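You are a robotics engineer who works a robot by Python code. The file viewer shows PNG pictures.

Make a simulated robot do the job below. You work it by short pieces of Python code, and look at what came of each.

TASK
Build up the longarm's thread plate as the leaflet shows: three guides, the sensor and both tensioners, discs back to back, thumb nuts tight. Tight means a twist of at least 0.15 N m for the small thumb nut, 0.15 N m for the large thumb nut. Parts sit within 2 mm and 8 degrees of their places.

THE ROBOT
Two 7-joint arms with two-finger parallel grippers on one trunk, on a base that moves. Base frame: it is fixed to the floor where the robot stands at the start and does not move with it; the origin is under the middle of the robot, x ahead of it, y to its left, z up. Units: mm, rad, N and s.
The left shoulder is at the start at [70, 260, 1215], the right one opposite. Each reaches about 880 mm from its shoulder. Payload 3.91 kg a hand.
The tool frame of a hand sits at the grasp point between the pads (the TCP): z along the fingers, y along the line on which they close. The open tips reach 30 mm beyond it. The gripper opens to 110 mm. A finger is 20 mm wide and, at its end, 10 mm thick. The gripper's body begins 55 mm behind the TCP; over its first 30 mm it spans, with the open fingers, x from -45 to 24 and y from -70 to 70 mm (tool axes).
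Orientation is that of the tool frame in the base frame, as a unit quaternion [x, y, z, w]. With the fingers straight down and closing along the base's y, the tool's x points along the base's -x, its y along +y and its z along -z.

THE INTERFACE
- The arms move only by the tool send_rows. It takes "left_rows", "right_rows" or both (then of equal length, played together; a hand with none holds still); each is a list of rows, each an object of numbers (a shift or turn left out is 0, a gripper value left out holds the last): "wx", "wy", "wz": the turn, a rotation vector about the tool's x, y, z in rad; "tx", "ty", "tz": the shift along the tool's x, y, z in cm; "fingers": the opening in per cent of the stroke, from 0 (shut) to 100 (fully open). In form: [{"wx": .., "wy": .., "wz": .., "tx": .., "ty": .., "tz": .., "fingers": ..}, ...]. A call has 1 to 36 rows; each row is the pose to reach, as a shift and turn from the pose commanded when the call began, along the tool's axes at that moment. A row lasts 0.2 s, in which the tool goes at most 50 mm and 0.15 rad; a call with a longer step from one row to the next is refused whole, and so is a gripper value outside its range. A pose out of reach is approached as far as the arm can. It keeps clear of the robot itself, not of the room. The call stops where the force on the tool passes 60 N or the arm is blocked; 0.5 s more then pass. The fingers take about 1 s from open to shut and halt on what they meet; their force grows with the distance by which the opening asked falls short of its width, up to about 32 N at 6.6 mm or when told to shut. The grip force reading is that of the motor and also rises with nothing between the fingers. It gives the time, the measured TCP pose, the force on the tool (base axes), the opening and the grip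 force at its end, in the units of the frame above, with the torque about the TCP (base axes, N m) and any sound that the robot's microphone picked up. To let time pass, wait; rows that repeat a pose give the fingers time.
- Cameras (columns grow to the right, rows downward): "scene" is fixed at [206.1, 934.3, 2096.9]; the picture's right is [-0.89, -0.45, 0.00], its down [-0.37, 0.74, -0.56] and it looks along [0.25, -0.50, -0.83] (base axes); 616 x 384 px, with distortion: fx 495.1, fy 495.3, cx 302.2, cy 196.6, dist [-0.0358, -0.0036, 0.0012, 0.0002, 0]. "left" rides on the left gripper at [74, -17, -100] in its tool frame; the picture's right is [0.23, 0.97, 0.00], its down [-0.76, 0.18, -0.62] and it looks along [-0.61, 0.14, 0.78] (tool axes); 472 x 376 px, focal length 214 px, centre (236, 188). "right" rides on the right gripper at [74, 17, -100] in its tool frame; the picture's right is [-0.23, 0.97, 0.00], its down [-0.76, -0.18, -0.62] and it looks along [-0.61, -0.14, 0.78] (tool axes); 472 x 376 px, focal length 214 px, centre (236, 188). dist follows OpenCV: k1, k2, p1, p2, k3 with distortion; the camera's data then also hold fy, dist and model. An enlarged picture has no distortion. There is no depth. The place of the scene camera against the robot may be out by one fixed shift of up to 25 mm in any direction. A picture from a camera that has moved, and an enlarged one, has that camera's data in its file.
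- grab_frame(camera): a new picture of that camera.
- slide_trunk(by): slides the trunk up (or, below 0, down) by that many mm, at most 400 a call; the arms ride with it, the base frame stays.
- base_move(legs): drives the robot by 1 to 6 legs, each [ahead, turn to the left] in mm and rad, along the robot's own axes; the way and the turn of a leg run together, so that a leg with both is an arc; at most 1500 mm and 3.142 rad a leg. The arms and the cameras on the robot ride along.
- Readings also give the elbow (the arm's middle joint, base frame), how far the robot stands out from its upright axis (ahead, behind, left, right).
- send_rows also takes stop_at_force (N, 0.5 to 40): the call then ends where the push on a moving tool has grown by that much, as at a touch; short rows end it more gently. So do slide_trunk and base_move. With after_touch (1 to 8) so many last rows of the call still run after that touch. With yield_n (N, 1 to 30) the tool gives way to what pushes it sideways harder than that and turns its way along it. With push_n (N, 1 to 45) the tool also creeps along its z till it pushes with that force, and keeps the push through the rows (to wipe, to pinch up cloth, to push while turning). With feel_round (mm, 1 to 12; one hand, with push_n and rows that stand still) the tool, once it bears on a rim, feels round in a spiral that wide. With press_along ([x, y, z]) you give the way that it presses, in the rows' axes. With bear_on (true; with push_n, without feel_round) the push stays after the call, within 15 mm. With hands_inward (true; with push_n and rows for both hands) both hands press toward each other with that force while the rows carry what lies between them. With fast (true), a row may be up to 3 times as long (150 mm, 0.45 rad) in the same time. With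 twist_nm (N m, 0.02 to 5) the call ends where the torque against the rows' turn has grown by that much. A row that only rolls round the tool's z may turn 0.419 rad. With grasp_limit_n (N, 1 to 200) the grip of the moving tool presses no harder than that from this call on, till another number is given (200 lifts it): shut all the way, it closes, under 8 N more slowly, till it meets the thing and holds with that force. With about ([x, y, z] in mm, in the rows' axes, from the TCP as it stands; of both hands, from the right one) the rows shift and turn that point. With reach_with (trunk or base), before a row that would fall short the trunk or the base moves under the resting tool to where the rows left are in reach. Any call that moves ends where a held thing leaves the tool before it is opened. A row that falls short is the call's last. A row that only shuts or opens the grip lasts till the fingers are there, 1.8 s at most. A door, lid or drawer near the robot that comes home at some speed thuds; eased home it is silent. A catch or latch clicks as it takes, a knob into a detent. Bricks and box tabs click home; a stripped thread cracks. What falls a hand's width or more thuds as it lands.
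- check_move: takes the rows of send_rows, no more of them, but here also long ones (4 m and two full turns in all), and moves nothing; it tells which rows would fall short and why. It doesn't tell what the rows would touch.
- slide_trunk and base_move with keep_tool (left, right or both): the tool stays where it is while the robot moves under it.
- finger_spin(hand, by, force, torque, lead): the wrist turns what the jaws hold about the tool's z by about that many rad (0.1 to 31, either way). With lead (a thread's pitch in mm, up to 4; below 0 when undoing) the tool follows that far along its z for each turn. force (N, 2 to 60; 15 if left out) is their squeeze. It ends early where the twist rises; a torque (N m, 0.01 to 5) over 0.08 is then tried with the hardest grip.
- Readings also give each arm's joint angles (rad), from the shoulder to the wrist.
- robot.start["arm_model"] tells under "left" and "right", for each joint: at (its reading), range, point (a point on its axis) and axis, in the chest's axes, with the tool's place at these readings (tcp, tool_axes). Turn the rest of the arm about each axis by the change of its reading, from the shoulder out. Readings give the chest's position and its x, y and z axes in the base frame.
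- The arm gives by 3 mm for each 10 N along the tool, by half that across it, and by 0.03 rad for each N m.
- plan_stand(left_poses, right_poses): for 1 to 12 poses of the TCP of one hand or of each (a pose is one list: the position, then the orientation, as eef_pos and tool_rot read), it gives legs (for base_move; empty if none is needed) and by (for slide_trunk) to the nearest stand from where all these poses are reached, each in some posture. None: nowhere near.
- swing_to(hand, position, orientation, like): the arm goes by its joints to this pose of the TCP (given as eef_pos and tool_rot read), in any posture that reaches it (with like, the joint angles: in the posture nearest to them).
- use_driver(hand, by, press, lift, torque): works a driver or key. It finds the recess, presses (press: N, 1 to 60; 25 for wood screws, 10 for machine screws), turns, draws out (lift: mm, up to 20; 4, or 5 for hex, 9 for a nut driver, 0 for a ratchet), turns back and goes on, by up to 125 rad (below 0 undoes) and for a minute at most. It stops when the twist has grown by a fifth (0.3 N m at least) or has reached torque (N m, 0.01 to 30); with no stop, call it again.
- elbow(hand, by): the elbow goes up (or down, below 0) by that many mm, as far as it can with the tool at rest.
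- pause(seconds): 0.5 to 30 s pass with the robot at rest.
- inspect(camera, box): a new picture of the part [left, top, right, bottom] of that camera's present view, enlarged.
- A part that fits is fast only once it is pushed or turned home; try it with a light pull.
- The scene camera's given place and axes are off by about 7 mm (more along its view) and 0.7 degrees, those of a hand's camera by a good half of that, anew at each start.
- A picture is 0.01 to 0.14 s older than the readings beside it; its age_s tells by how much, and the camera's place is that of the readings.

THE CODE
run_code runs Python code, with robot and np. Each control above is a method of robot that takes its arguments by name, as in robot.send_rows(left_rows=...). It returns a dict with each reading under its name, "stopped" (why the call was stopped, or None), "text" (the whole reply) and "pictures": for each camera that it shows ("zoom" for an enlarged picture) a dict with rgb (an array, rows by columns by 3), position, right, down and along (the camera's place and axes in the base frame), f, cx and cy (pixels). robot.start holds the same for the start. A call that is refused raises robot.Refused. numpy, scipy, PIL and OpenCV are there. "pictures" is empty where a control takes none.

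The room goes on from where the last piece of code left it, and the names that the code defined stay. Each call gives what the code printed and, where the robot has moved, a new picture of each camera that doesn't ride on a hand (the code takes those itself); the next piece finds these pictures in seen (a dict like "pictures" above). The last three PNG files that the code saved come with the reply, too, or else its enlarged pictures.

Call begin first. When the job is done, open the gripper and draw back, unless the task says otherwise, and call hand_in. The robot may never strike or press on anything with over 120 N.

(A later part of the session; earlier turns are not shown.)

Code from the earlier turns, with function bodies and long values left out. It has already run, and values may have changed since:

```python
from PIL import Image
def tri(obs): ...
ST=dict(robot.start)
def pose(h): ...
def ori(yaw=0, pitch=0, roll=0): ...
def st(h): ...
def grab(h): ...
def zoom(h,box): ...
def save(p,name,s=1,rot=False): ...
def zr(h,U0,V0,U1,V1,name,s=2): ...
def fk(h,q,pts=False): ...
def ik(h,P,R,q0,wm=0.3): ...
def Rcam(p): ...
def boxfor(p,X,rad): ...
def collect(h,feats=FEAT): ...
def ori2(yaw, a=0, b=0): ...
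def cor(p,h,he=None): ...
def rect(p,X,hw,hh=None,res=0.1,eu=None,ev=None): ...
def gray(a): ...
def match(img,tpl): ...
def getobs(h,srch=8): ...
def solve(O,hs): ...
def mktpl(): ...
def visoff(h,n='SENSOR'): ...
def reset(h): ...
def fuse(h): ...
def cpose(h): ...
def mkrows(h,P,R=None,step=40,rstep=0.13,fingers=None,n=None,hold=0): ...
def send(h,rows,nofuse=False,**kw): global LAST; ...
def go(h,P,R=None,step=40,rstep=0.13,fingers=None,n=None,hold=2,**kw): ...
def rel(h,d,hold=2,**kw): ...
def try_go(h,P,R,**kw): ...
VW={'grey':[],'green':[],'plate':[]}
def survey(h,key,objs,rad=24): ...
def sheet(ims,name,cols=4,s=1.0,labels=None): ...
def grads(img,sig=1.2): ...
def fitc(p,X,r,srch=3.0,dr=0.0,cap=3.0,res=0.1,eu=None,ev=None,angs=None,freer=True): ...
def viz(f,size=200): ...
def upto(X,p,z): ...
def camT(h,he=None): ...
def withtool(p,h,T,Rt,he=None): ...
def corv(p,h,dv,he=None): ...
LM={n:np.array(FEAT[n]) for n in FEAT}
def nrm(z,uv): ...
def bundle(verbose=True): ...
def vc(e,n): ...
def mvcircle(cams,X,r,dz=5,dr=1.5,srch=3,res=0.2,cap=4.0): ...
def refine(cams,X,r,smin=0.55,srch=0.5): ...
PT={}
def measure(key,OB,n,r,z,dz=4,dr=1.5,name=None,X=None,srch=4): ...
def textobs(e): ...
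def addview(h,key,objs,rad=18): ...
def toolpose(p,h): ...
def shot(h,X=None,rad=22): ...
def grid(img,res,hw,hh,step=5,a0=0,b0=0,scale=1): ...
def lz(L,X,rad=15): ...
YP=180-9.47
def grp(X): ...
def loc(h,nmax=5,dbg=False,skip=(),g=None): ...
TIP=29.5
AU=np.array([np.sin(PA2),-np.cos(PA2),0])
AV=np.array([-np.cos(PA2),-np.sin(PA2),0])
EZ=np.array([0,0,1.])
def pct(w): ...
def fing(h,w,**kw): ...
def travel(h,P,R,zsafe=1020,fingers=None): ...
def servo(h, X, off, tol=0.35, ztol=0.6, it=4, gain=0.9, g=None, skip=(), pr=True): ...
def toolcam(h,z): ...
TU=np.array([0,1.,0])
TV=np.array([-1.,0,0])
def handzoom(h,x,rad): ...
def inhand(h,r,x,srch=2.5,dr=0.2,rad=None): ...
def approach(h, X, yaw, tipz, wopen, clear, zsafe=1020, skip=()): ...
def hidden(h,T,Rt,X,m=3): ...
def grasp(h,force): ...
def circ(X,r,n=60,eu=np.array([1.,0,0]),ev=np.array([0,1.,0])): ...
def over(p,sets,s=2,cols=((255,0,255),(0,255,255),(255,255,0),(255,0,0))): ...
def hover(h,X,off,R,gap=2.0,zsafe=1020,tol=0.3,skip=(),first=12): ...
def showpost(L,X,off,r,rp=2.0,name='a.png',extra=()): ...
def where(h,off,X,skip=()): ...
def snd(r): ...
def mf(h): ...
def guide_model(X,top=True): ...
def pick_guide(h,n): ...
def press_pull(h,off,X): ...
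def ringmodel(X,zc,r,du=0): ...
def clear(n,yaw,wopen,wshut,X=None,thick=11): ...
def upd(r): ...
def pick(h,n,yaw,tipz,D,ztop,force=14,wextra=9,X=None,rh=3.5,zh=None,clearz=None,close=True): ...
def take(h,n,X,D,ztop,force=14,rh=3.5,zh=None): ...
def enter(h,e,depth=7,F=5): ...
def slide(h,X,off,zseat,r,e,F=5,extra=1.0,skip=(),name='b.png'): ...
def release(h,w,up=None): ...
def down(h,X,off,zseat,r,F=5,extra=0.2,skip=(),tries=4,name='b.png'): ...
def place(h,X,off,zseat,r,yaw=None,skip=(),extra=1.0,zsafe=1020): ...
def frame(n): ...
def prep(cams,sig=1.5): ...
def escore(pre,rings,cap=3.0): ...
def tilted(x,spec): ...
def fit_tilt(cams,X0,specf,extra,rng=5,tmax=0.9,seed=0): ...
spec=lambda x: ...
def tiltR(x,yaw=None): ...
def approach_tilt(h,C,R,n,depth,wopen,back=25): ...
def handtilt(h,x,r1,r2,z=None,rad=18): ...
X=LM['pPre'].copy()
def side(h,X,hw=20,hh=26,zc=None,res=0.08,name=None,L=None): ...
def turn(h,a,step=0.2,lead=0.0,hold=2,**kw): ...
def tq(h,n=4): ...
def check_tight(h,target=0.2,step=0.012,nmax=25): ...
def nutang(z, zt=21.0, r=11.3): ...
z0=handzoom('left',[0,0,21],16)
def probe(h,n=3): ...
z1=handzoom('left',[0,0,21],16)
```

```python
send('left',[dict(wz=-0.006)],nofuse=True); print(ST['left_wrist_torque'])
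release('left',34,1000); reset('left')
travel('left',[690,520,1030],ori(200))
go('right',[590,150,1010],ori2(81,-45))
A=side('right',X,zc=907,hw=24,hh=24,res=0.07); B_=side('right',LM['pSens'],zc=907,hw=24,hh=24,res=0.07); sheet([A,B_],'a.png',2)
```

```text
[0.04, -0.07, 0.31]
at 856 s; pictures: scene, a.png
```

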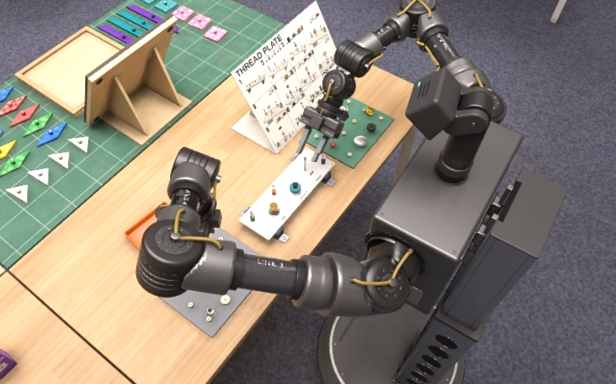

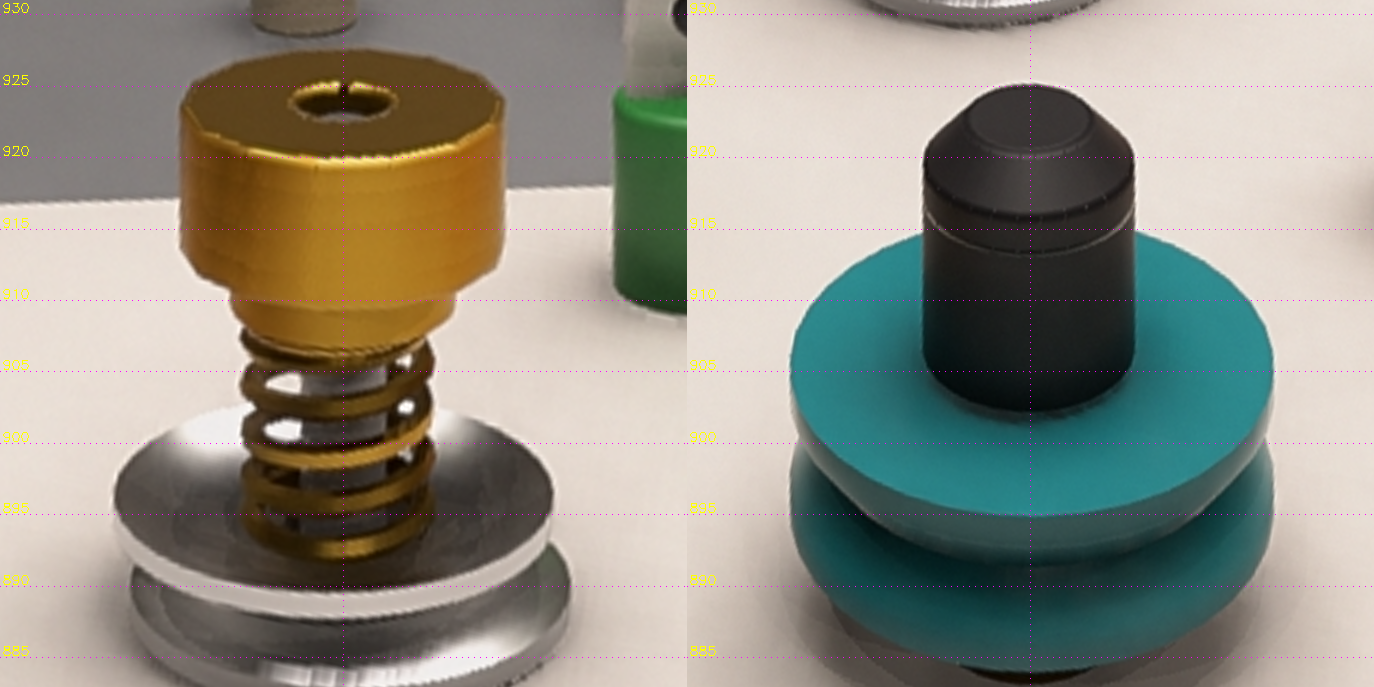

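```python
travel('right',[600,-90,1020],ori(135),zsafe=1030)
Xb=LM['blue']; ims=[]
L=loc('right'); zz=lz(L,Xb+[18,-3,-4],30)
cams=[zz]
go('right',[590,-70,990],ori(200)); L=loc('right'); cams.append(lz(L,Xb+[18,-3,-4],30))
go('right',[600,-90,990],ori(100)); L=loc('right'); cams.append(lz(L,Xb+[18,-3,-4],30))
ims=[grid(rect(c,[Xb[0],Xb[1],865]-AV*16,16,32,.08,AU,AV),.08,16,32,5,0,-16) for c in cams]
ims.append(grid(rect(vc(VW['green'][4],'blue'),[Xb[0],Xb[1],864.3]-AV*12,26,12,.08,-AV,-EZ),.08,26,12,5,12,-6))
sheet(ims[:3],'a.png',3); Image.fromarray(ims[3]).save('b.png')
print(PT['pin1'][0],PT['pin2'][0]); m=(PT['pin1'][0]+PT['pin2'][0])/2-LM['pMain']; print('slot at',m@AU,m@AV,'gap',np.linalg.norm(PT['pin1'][0]-PT['pin2'][0]))
```

```text
[583.52 152.5  897.36] [582.03 143.62 897.4 ]
slot at -0.09189940594810798 23.93369194458737 gap 9.00455519868764
at 865 s; pictures: scene, a.png, b.png
```

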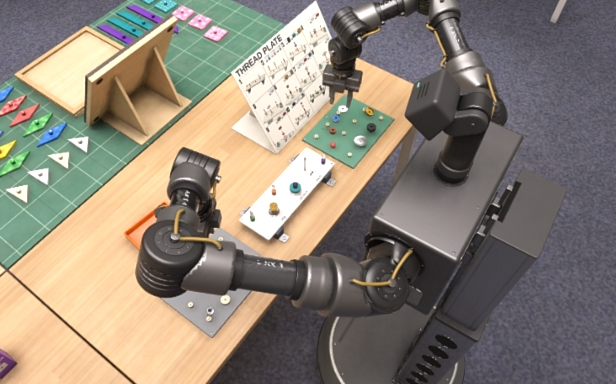

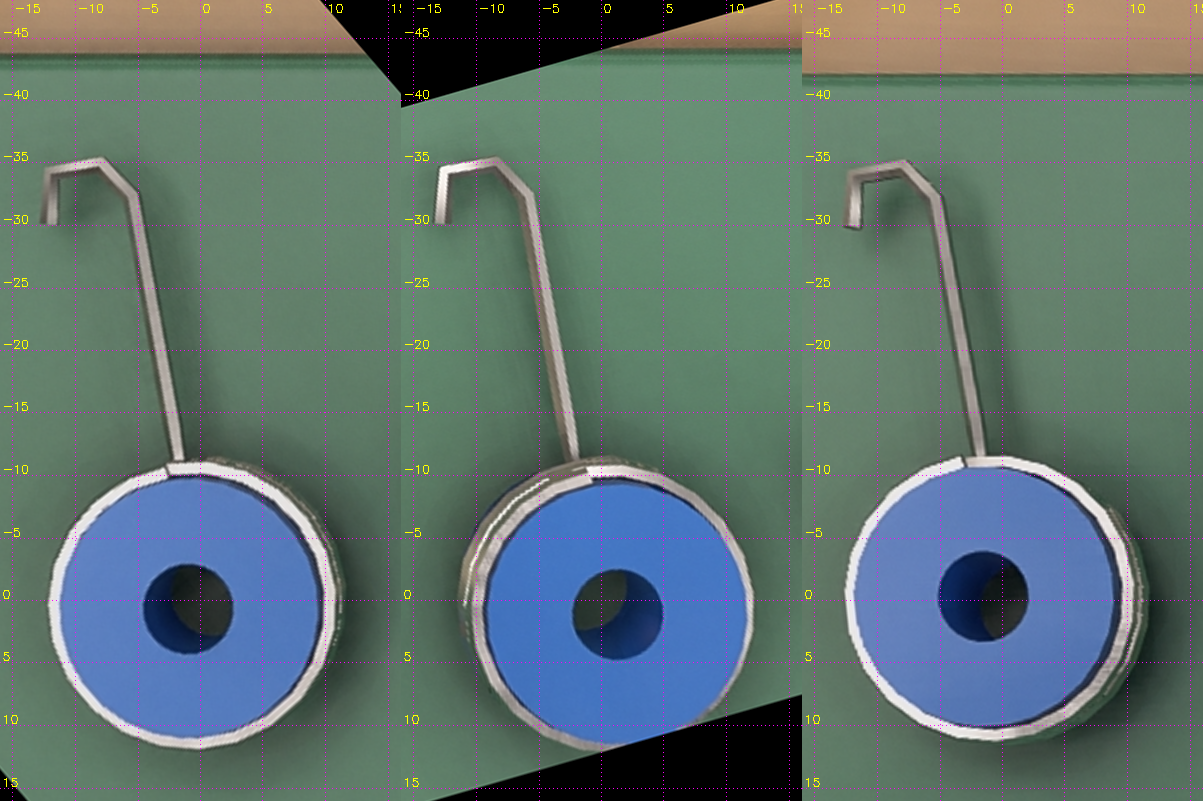

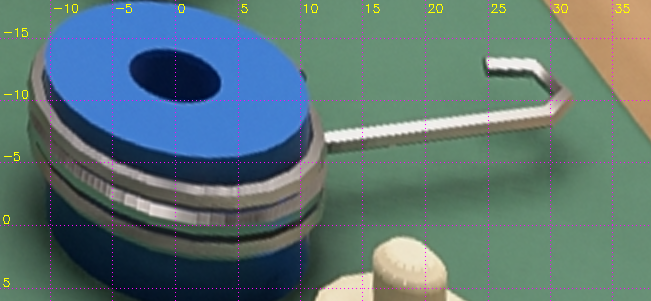

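```python
print([(y,clear('blue',y,30,22)) for y in (134,137,140,143,146)])
f=pick('right','blue',140,862.5,23,870.3,wextra=7,close=False,clearz=881)
```

```text
[(134, (4.3, 'pegF')), (137, (4.2, 'pegF')), (140, (4.2, 'pegG')), (143, (3.3, 'pegG')), (146, (2.2, 'pegG'))]
  servo err [ 0.21 -0.79  0.45] n 5
  servo err [ 0.34 -0.86  0.09] n 5
  servo err [-0.23 -0.24  0.27] n 5
  servo err [-0.42  0.6  -0.54] n 5
  servo err [ 0.84  0.01 -0.56] n 5
  servo err [-0.28 -0.43 -0.31] n 5
right pos [ 617.7 -107.8  892.2] zaxis [-0.003, -0.001, -1.0] yaw 139.5 F [0.2, -0.1, 0.3] T [0.03, 0.01, 0.0] w 30.4 gf 0.2 t 873.9
expected [ 0.04  0.53 22.01]
  in hand r=3.50: at [-0.14  0.52 22.01] fit r 3.53 score 1.00 by size [ 0.5   0.7  20.96]
at 874 s; pictures: scene, a.png
```

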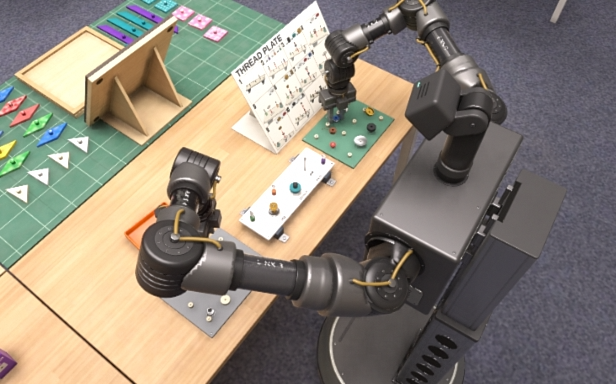

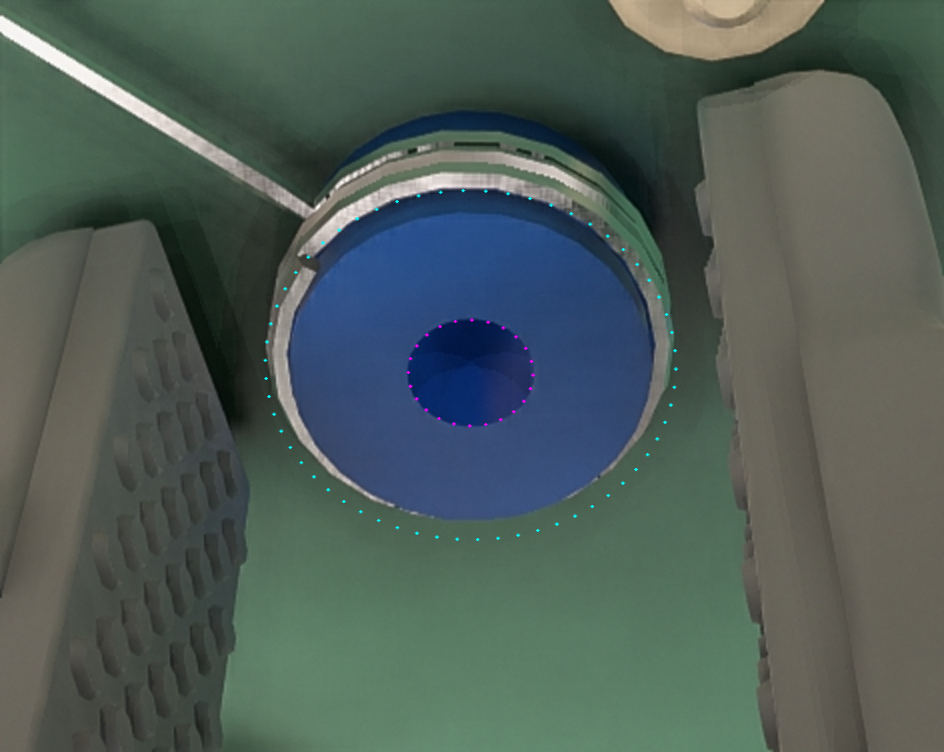

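```python
f=take('right','blue',LM['blue'],23,870.3,14)
z=handzoom('right',[12,-12,27],28); zt=f['X'][2]+5.5
Image.fromarray(grid(rect(z,[f['X'][0]+12,f['X'][1]-12,zt],28,28,.07,TU,TV),.07,28,28,5,-12,-12)).save('b.png')
```

```text
right pos [ 617.8 -107.3  892. ] zaxis [-0.003, -0.001, -1.0] yaw 140.0 F [0.4, -0.4, -0.5] T [-0.03, 0.03, -0.01] w 22.2 gf 11.7 t 875.5
  in hand r=3.50: at [-0.24 -0.11 21.78] fit r 3.54 score 0.97 by size [ 0.53  0.1  20.53]
right pos [ 617.6 -107.4  929.8] zaxis [0.0, 0.0, -1.0] yaw 140.0 F [0.5, -1.2, -0.5] T [-0.02, -0.02, 0.01] w 22.2 gf 12.1 t 878.2
  in hand r=3.50: at [-0.22 -0.11 21.78] fit r 3.53 score 1.00 by size [ 0.45  0.07 20.67]
at 878 s; pictures: scene, a.png, b.png
```

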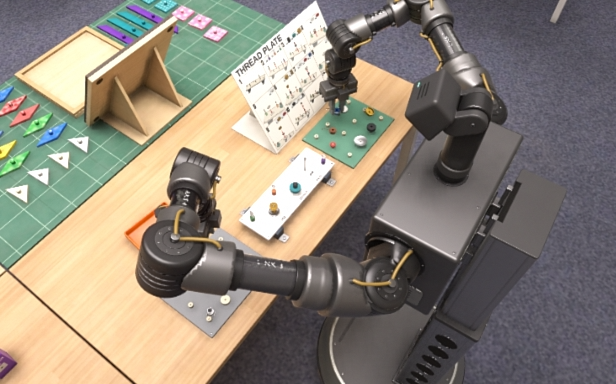

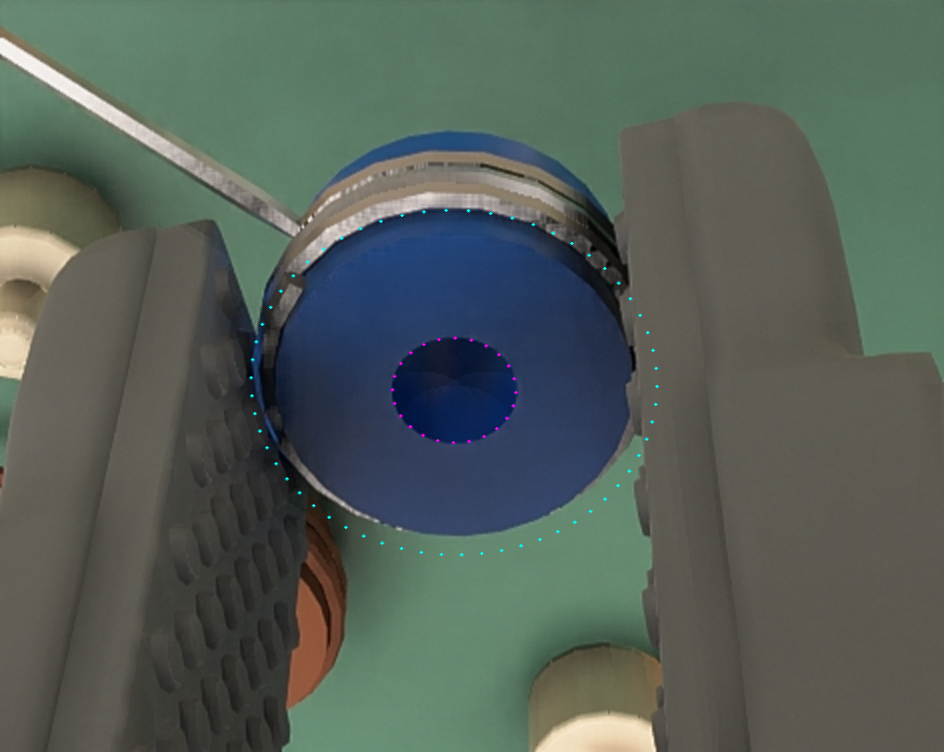

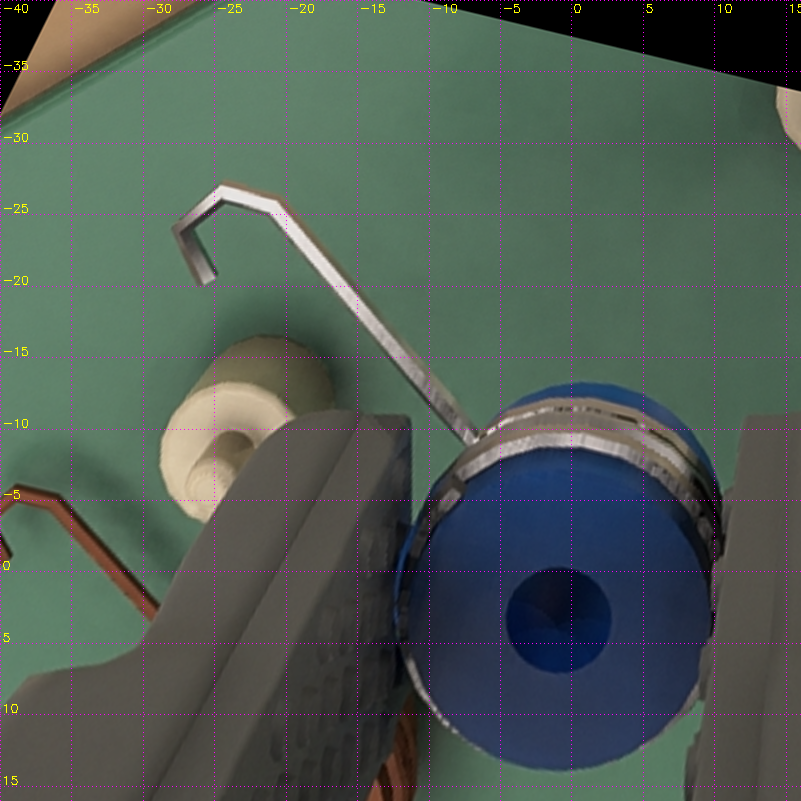

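```python
X=LM['pMain'].copy(); OFF=f['X']+[0,0,12]; YB=310.1
travel('right',[590,20,1030],ori(225),zsafe=1030)
L,B=place('right',X,OFF,894.5,10.2,yaw=YB,skip=('pMain',),extra=0,zsafe=1030)
print(ST['right_joint angles'])
z=lz(L,X*[1,1,0]+[0,0,899]+AV*16,26)
Image.fromarray(grid(rect(z,X*[1,1,0]+[0,0,B[2]+6.5]+AV*16,20,26,.07,AU,AV),.07,20,26,5,0,16)).save('c.png')
```

```text
servo err [ 1.34 -1.32  0.27] n 2
  servo err [ 0.4  -0.44 -1.02] n 2
  servo err [-0.84  0.3   0.26] n 2
  servo err [-0.34  0.72 -0.47] n 2
  servo err [ 0.47  0.12 -0.35] n 2
 entered [0.04, 0.06, -0.2]
  foot at z 945.27, off axis [0.29 0.13] n 3
 near [-0.07, -0.48, 0.63]
  foot at z 897.83, off axis [0.4 0.6] n 3
 seated [-0.15, -1.46, 0.32]
  foot at z 894.71, off axis [0.22 0.75] n 3
[1.892, 0.183, -2.142, 1.941, -0.995, 0.122, -2.255]
at 900 s; pictures: scene, a.png, b.png, c.png
```

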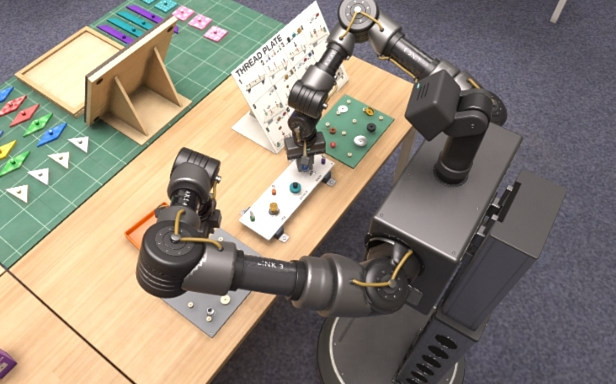

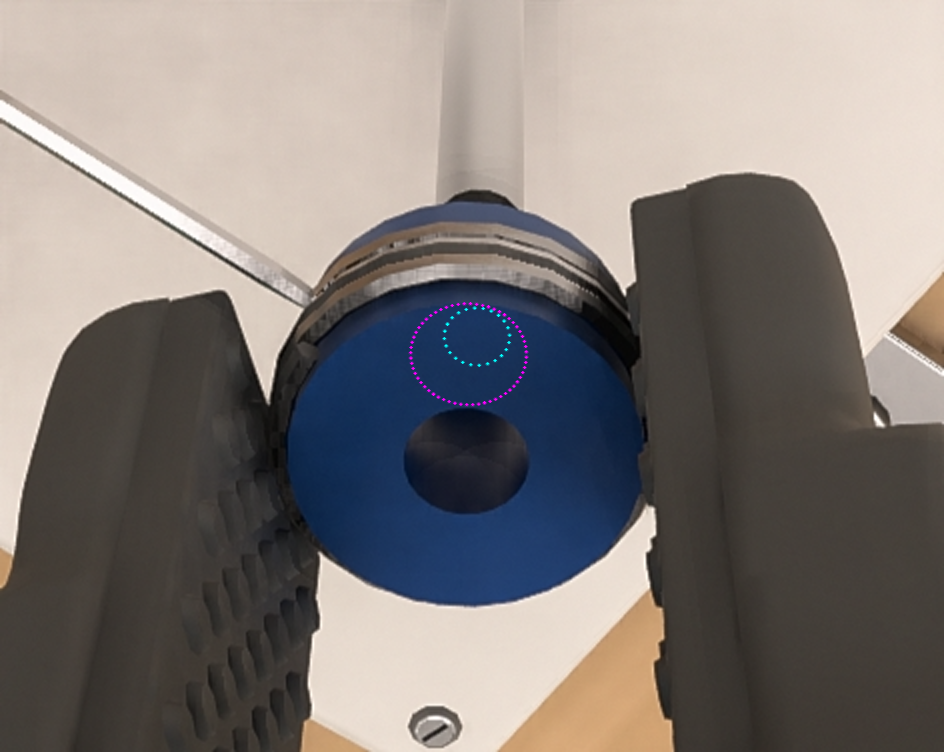

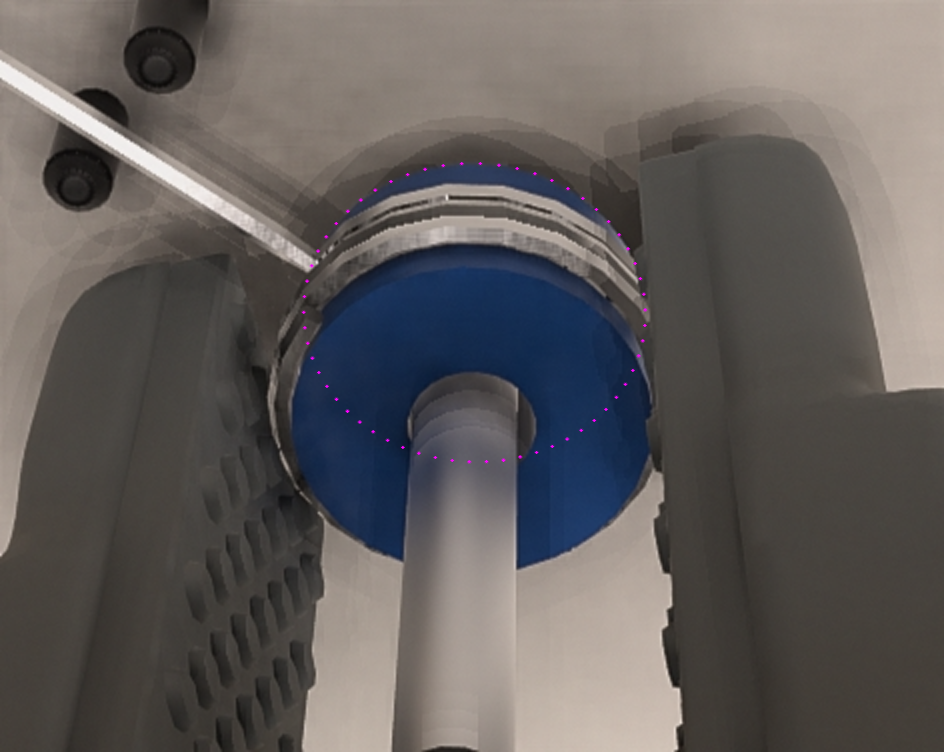

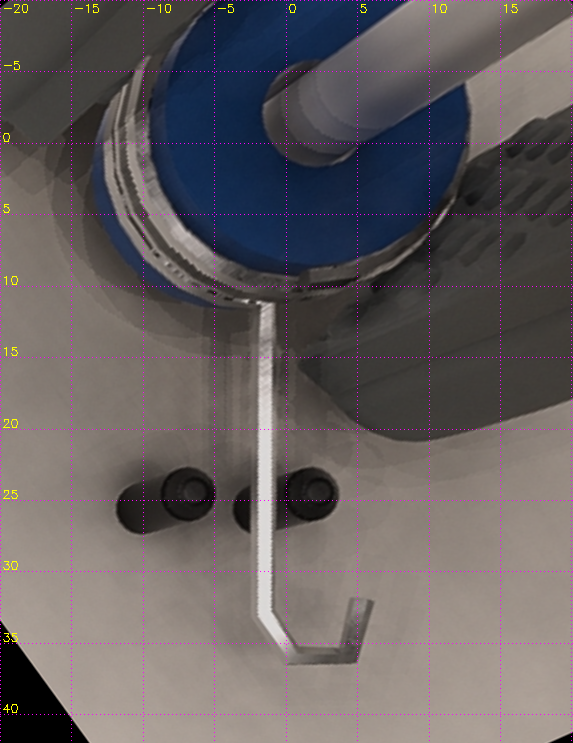

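```python
L,B=down('right',X,OFF,888.4,10.2,extra=1.0,skip=('pMain',))
z=lz(L,X*[1,1,0]+[0,0,895]+AV*16,26)
Image.fromarray(grid(rect(z,X*[1,1,0]+[0,0,894.3]+AV*16,20,26,.07,AU,AV),.07,20,26,5,0,16)).save('c.png')
```

```text
foot at z 894.71, off axis [0.22 0.75] n 3
 near [-0.24, -0.28, -0.58]
  foot at z 891.67, off axis [-0.05 -0.48] n 3
 seated [-0.11, 0.44, 2.92]
  foot at z 888.09, off axis [-0.12 -0.83] n 2
at 904 s; pictures: scene, b.png, c.png
```

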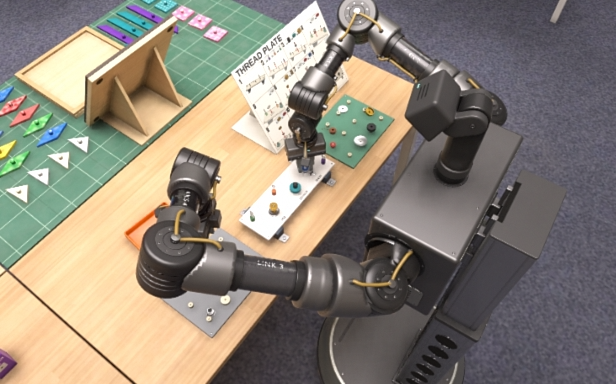

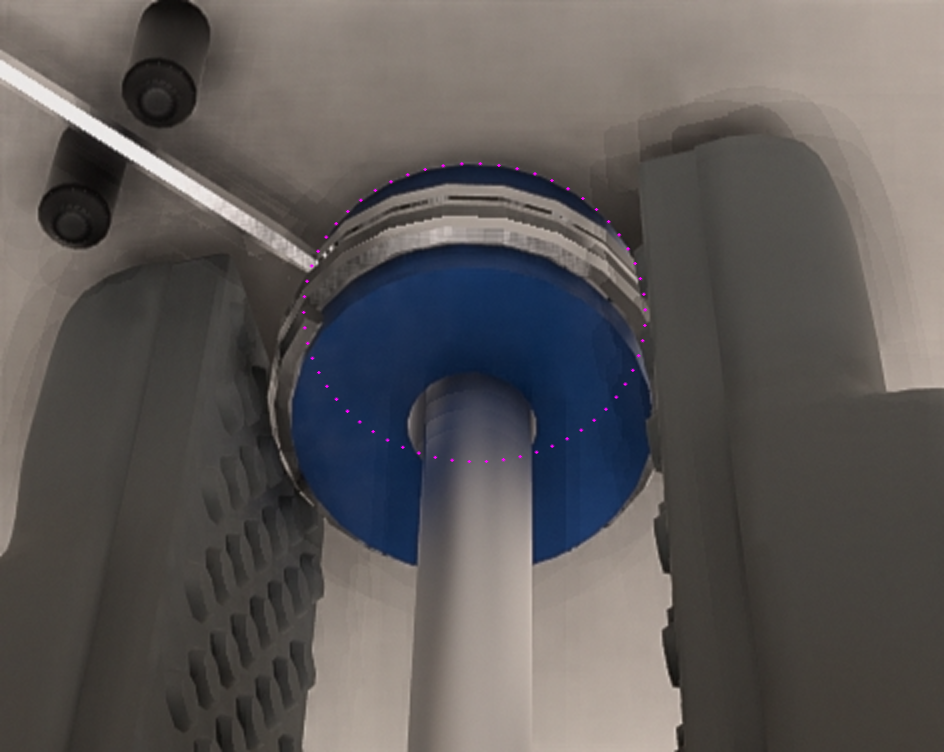

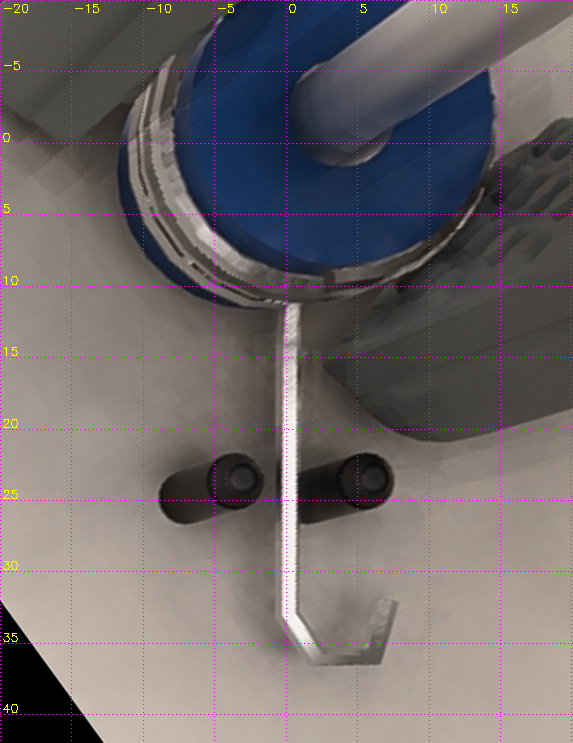

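```python
release('right',31,1020); travel('right',[585,40,1030],ori(230))
f=pick('right','felt3',175,868.2,19,871.8,force=12); Image.open('a.png').save('c.png')
if f and f['s']>0.8 and np.hypot(*f['X'][:2])<1.5:
    OFF=f['X']+[0,0,3.5]
    L,B=place('right',X,OFF,900.6+max(0,TIP-OFF[2]),9.5,skip=('pMain',),extra=0.2,zsafe=1030)
```

```text
servo err [-0.88 -0.6   1.16] n 3
  servo err [-0.06 -0.62 -0.55] n 3
  servo err [-0.18 -0.62 -0.49] n 3
  servo err [-0.84  0.08 -0.32] n 3
  servo err [0.02 0.53 0.74] n 3
  servo err [-0.07  0.51 -0.05] n 3
right pos [578.7  -1.3 896.8] zaxis [-0.002, 0.002, -1.0] yaw 175.2 F [0.1, -1.0, 0.2] T [0.0, -0.01, -0.01] w 28.3 gf 0.2 t 917.0
expected [-0.12 -0.51 25.96]
  in hand r=3.50: at [-0.03 -0.46 25.96] fit r 3.48 score 0.98 by size [-0.56 -0.61 26.85]
right pos [581.4   0.5 898.2] zaxis [-0.004, 0.002, -1.0] yaw 175.2 F [0.1, 0.4, -0.7] T [0.01, -0.01, 0.02] w 18.2 gf 9.7 t 919.2
  loc right [('pegF', 0.02)] dv [-0.5  -0.54  0.24 -0.06  0.   -0.1 ]
  in hand r=3.50: at [-0.76 -0.19 26.29] fit r 3.53 score 0.91 by size [-0.06 -0.   25.12]
right pos [578.3   0.1 938.3] zaxis [-0.004, 0.002, -1.0] yaw 175.2 F [0.6, 0.0, -0.1] T [-0.01, -0.01, 0.01] w 18.2 gf 10.0 t 922.7
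  in hand r=3.50: at [-0.82 -0.18 26.29] fit r 3.59 score 0.95 by size [ 1.05  0.33 23.15]
  servo err [-0.23 -1.51 -0.9 ] n 4
  servo err [-0.4   0.    0.34] n 4
  servo err [0.04 0.06 0.21] n 4
  servo err [-0.03  0.21  0.06] n 4
 entered [-0.26, -0.04, -0.07]
  foot at z 946.23, off axis [-0.74  0.08] n 4
STOPPED: stopped in row 7 (right hand): the force on the tool changed by as much as was asked; the commanded pose now lies on the row's line, as far along as the tool got
 near [0.1, -0.1, 0.4]
  foot at z 936.70, off axis [ 0.14 -0.45] n 4
 near [-0.45, -0.31, 0.31]
  foot at z 903.47, off axis [-0.21  0.48] n 2
 seated [-0.63, -0.28, 0.15]
  loc right [('s3', 0.01)] dv [ 0.03 -0.23  0.06 -0.03 -0.01 -0.01]
  foot at z 900.63, off axis [0.12 0.44] n 1
at 942 s; pictures: scene, c.png, a.png, b.png
```

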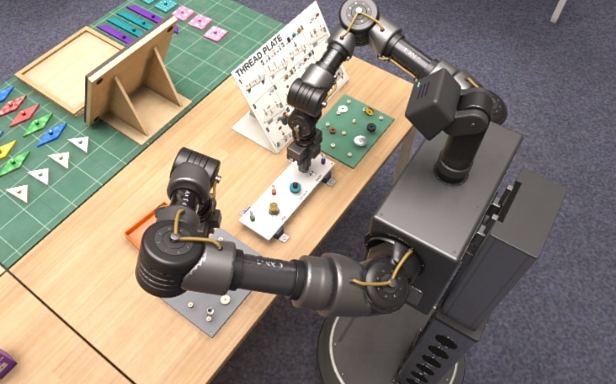

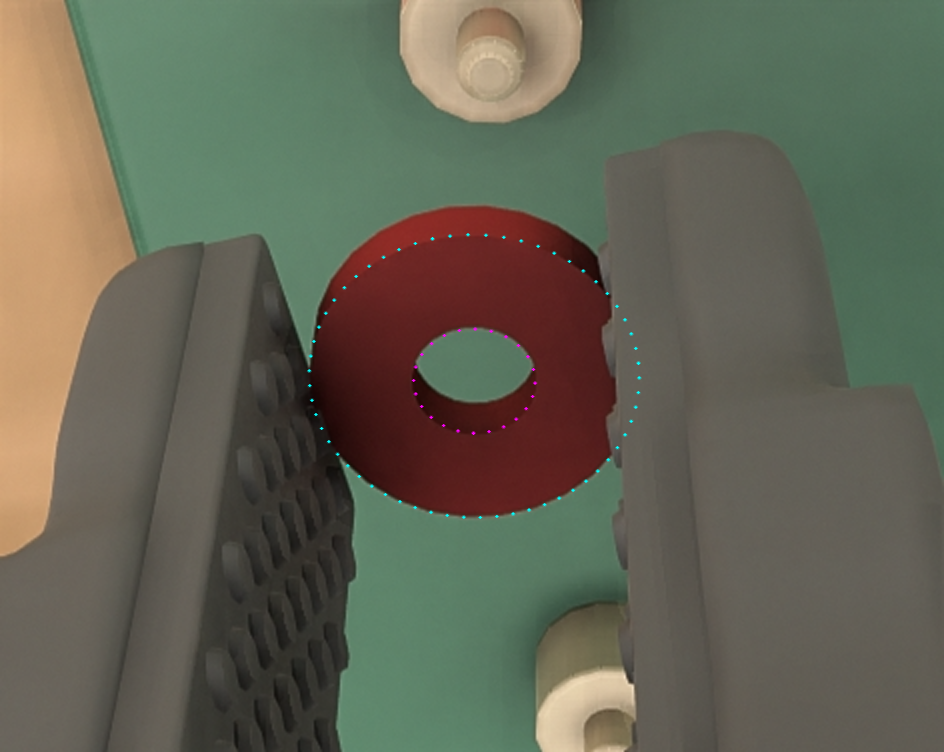

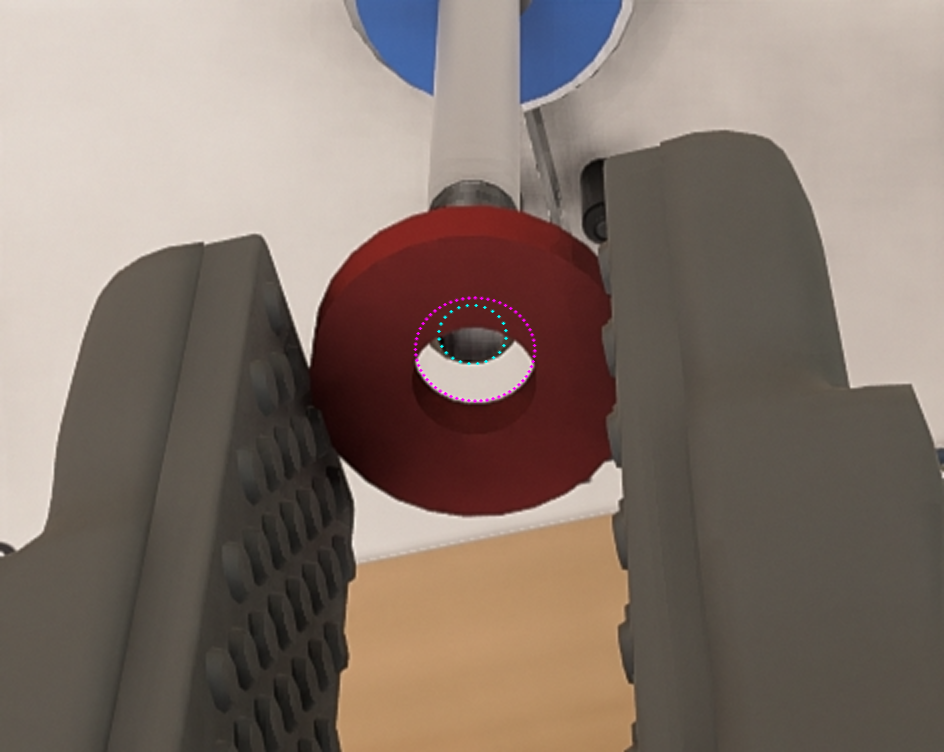

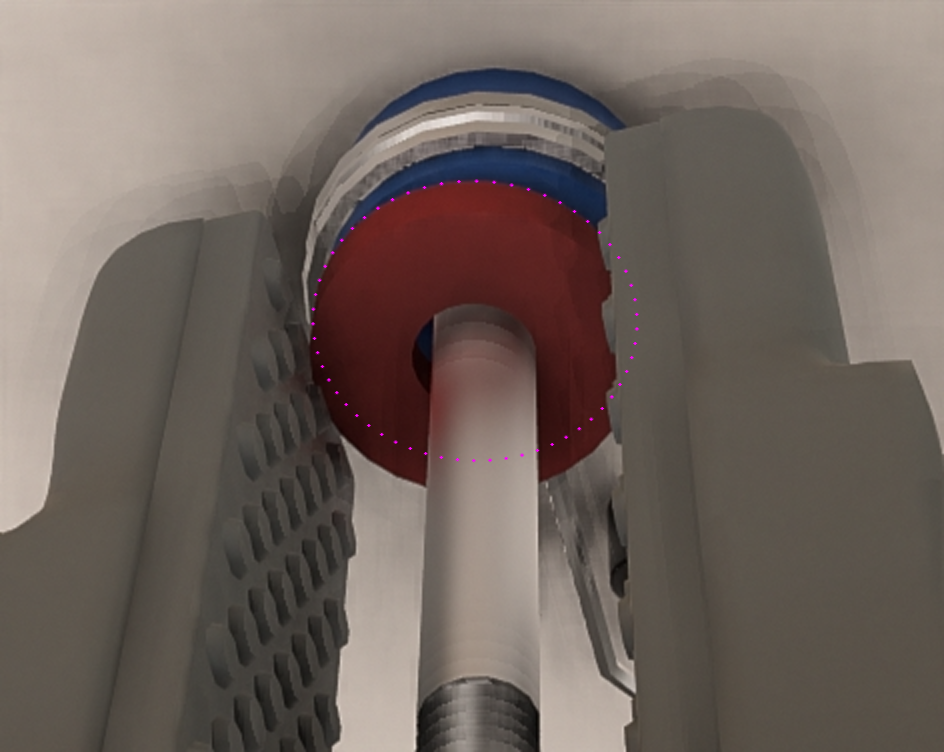

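```python
release('right',29,1020); travel('right',[540,-110,1040],ori(YP))
for z in (1030,985,930):
    for yw in (140,170.5,200):
        print(z,yw,robot.check_move(left_rows=mkrows('left',[X[0],X[1],z],ori(yw)))['text'][:250])
```

```text
1030 140 every row is in reach
1030 170.5 every row is in reach
1030 200 every row is in reach
985 140 every row is in reach
985 170.5 every row is in reach
985 200 every row is in reach
930 140 every row is in reach
930 170.5 every row is in reach
930 200 every row is in reach
at 947 s; pictures: scene
```

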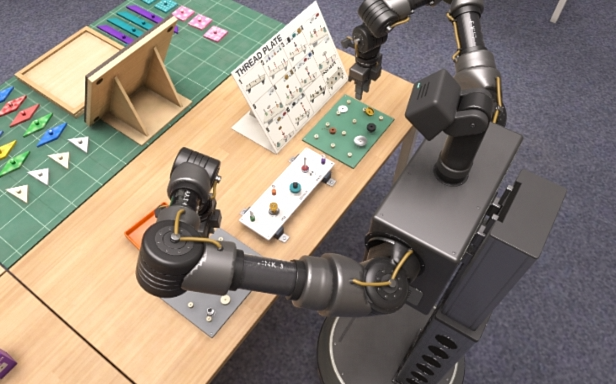

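```python
f=pick('left','lLow',228,863.5,42,867.5,force=16,zh=869.95); Image.open('a.png').save('c.png')
if f and f['s']>0.8 and np.hypot(*f['X'][:2])<1.6:
    OFF=f['X']+[0,0,1.6]
    L,B=place('left',X,OFF,903.8,21,skip=('pMain',),extra=0.6,zsafe=1030)
```

```text
servo err [ 0.69 -0.4   1.13] n 2
  servo err [-0.27 -0.62 -0.12] n 2
  servo err [ 0.46 -0.06  0.08] n 2
  servo err [-0.65  1.64  0.23] n 2
  servo err [-0.59 -0.76  0.33] n 2
  servo err [ 0.09 -0.17 -0.57] n 2
left pos [728.  513.3 893. ] zaxis [0.0, 0.004, -1.0] yaw -131.8 F [-0.5, -0.7, 0.3] T [0.04, 0.04, 0.0] w 51.0 gf 0.0 t 954.3
expected [-0.05  0.17 23.62]
  in hand r=3.50: at [ 0.13  0.16 23.62] fit r 3.58 score 0.83 by size [ 1.85 -0.29 20.8 ]
left pos [729.2 513.2 893.5] zaxis [0.0, 0.004, -1.0] yaw -131.8 F [-0.4, -0.5, 0.5] T [0.02, -0.03, 0.01] w 40.2 gf 14.1 t 955.9
  in hand r=3.50: at [ 0.58  0.18 23.28] fit r 3.58 score 0.85 by size [ 2.36 -0.29 20.37]
left pos [729.2 514.8 932.4] zaxis [0.0, 0.004, -1.0] yaw -131.8 F [-0.3, 0.7, -1.1] T [0.03, 0.03, 0.03] w 40.2 gf 13.6 t 958.6
  in hand r=3.50: at [ 0.58  0.19 23.28] fit r 3.57 score 0.89 by size [ 2.02 -0.19 20.94]
  servo err [-0.4  -0.1  -1.09] n 3
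  servo err [ 0.97 -1.14 -0.32] n 3
  servo err [ 0.34 -0.3  -0.55] n 2
 entered [0.0, 0.12, -0.48]
  foot at z 946.02, off axis [0.32 0.49] n 2
 near [-0.06, 0.52, -0.08]
  loc left [('s3', 0.03)] dv [ 0.53  0.81 -0.57  0.11 -0.01  0.1 ]
  foot at z 906.77, off axis [-0.07 -0.41] n 1
 seated [0.19, 0.52, 0.96]
  loc left [('s3', 0.02)] dv [-0.29  1.01 -0.27  0.08  0.04 -0.  ]
  foot at z 903.50, off axis [-0.06 -0.61] n 1
at 975 s; pictures: scene, c.png, a.png, b.png
```

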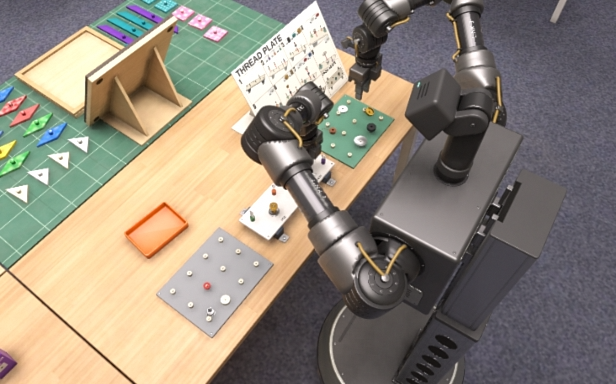

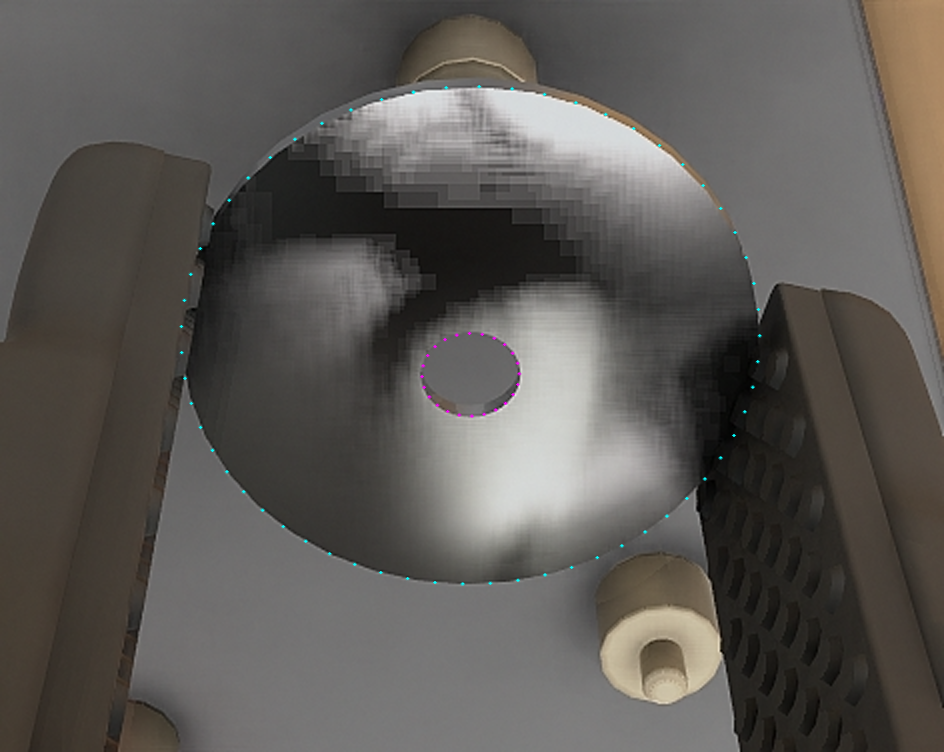

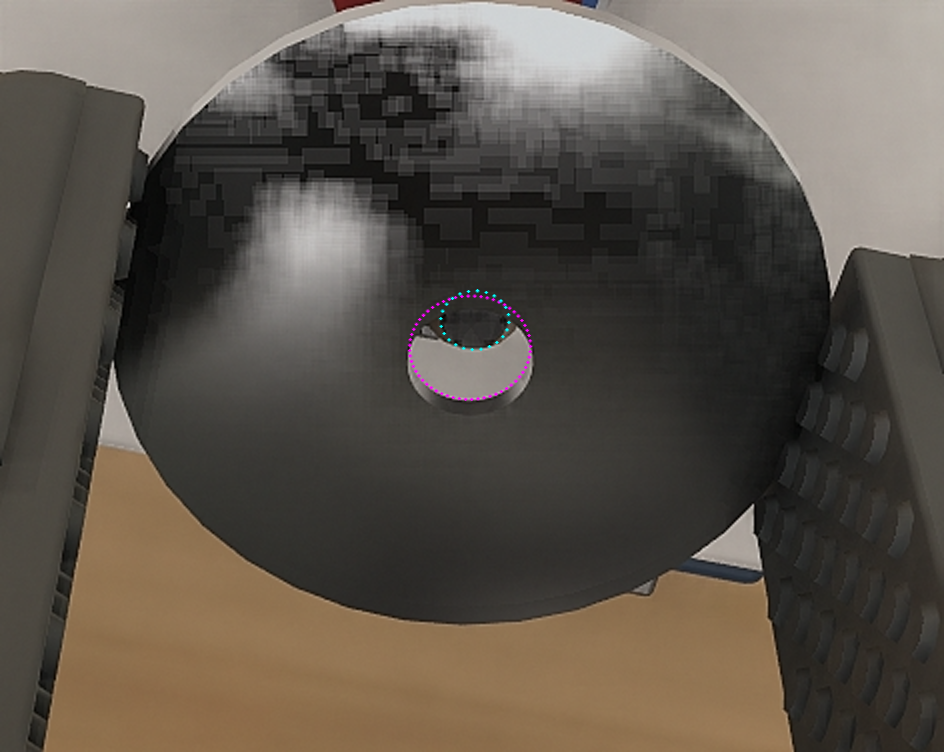

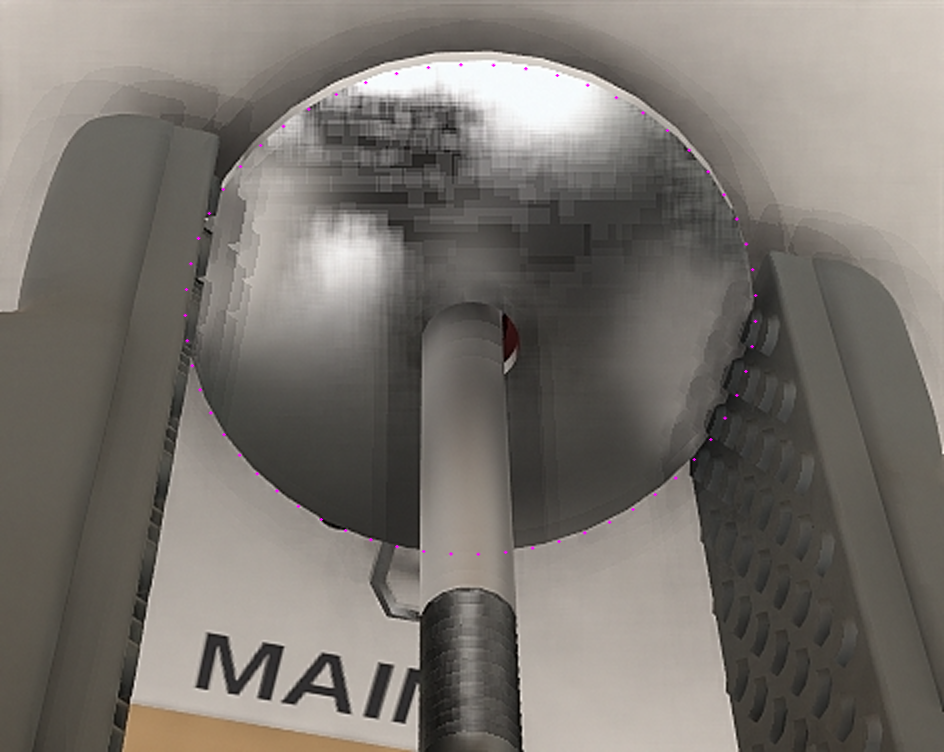

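```python
release('left',52,1030); travel('left',[670,560,1030],ori(220))
f=pick('right','lUp',120,868.3,42,872.4,force=16,zh=870.0); Image.open('a.png').save('c.png')
if f and f['s']>0.8 and np.hypot(*f['X'][:2])<1.6:
    OFF=f['X']+[0,0,1.6]
    L,B=place('right',X,OFF,905.3,21,skip=('pMain',),extra=0.6,zsafe=1030)
```

```text
loc right [('pegF', 0.03)] dv [ 0.69  0.36  0.65  0.01 -0.17  0.1 ]
  servo err [ 0.35 -2.46 -1.22] n 1
  loc right [('pegF', 0.02)] dv [ 0.15  0.51  0.29  0.02 -0.08  0.11]
  servo err [ 0.86 -0.17 -0.25] n 1
  loc right [('pegF', 0.02)] dv [ 0.2   0.75  0.39  0.03 -0.1   0.14]
  servo err [-0.97 -0.12  0.03] n 1
  loc right [] dv [0. 0. 0. 0. 0. 0.]
  servo err [1.42 1.57 0.55] n 0
  loc right [] dv [0. 0. 0. 0. 0. 0.]
  servo err [-0.25 -0.    0.29] n 0
right pos [506.  -51.6 897.7] zaxis [0.001, 0.002, -1.0] yaw 120.3 F [-0.2, 0.8, 0.8] T [0.02, -0.02, -0.03] w 51.4 gf 0.3 t 988.5
expected [-0.13  0.22 27.51]
  in hand r=3.50: at [ 0.41  1.63 27.51] fit r 3.53 score 0.87 by size [ 0.97  1.78 26.53]
right pos [505.9 -51.9 897.5] zaxis [-0.002, 0.004, -1.0] yaw 120.3 F [-0.3, -0.9, -0.2] T [0.02, 0.03, 0.0] w 40.9 gf 13.6 t 990.1
  loc right [] dv [0. 0. 0. 0. 0. 0.]
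  in hand r=3.50: at [ 0.11  0.1  27.36] fit r 3.56 score 0.87 by size [ 1.37  0.45 25.19]
right pos [506.7 -53.3 937. ] zaxis [-0.002, 0.001, -1.0] yaw 120.3 F [0.6, -0.5, -0.3] T [-0.01, 0.02, 0.0] w 40.9 gf 13.6 t 992.9
  in hand r=3.50: at [ 0.16  0.03 27.36] fit r 3.51 score 1.00 by size [ 0.32  0.08 27.08]
  servo err [ 1.09 -1.06 -0.1 ] n 4
  servo err [ 0.12 -0.16  0.21] n 4
  servo err [-0.56 -0.42 -0.1 ] n 4
  servo err [ 0.32  0.9  -0.41] n 4
  servo err [-0.17  0.79  0.07] n 4
  servo err [ 0.2  -0.16  0.42] n 4
 entered [0.02, 0.2, 0.06]
  foot at z 945.97, off axis [-0.12 -0.09] n 4
 near [0.21, 0.44, -0.27]
  foot at z 908.65, off axis [ 0.04 -0.13] n 2
 seated [-0.55, -0.47, 3.04]
  foot at z 905.74, off axis [0.33 0.25] n 2
at 1010 s; pictures: scene, c.png, a.png, b.png
```

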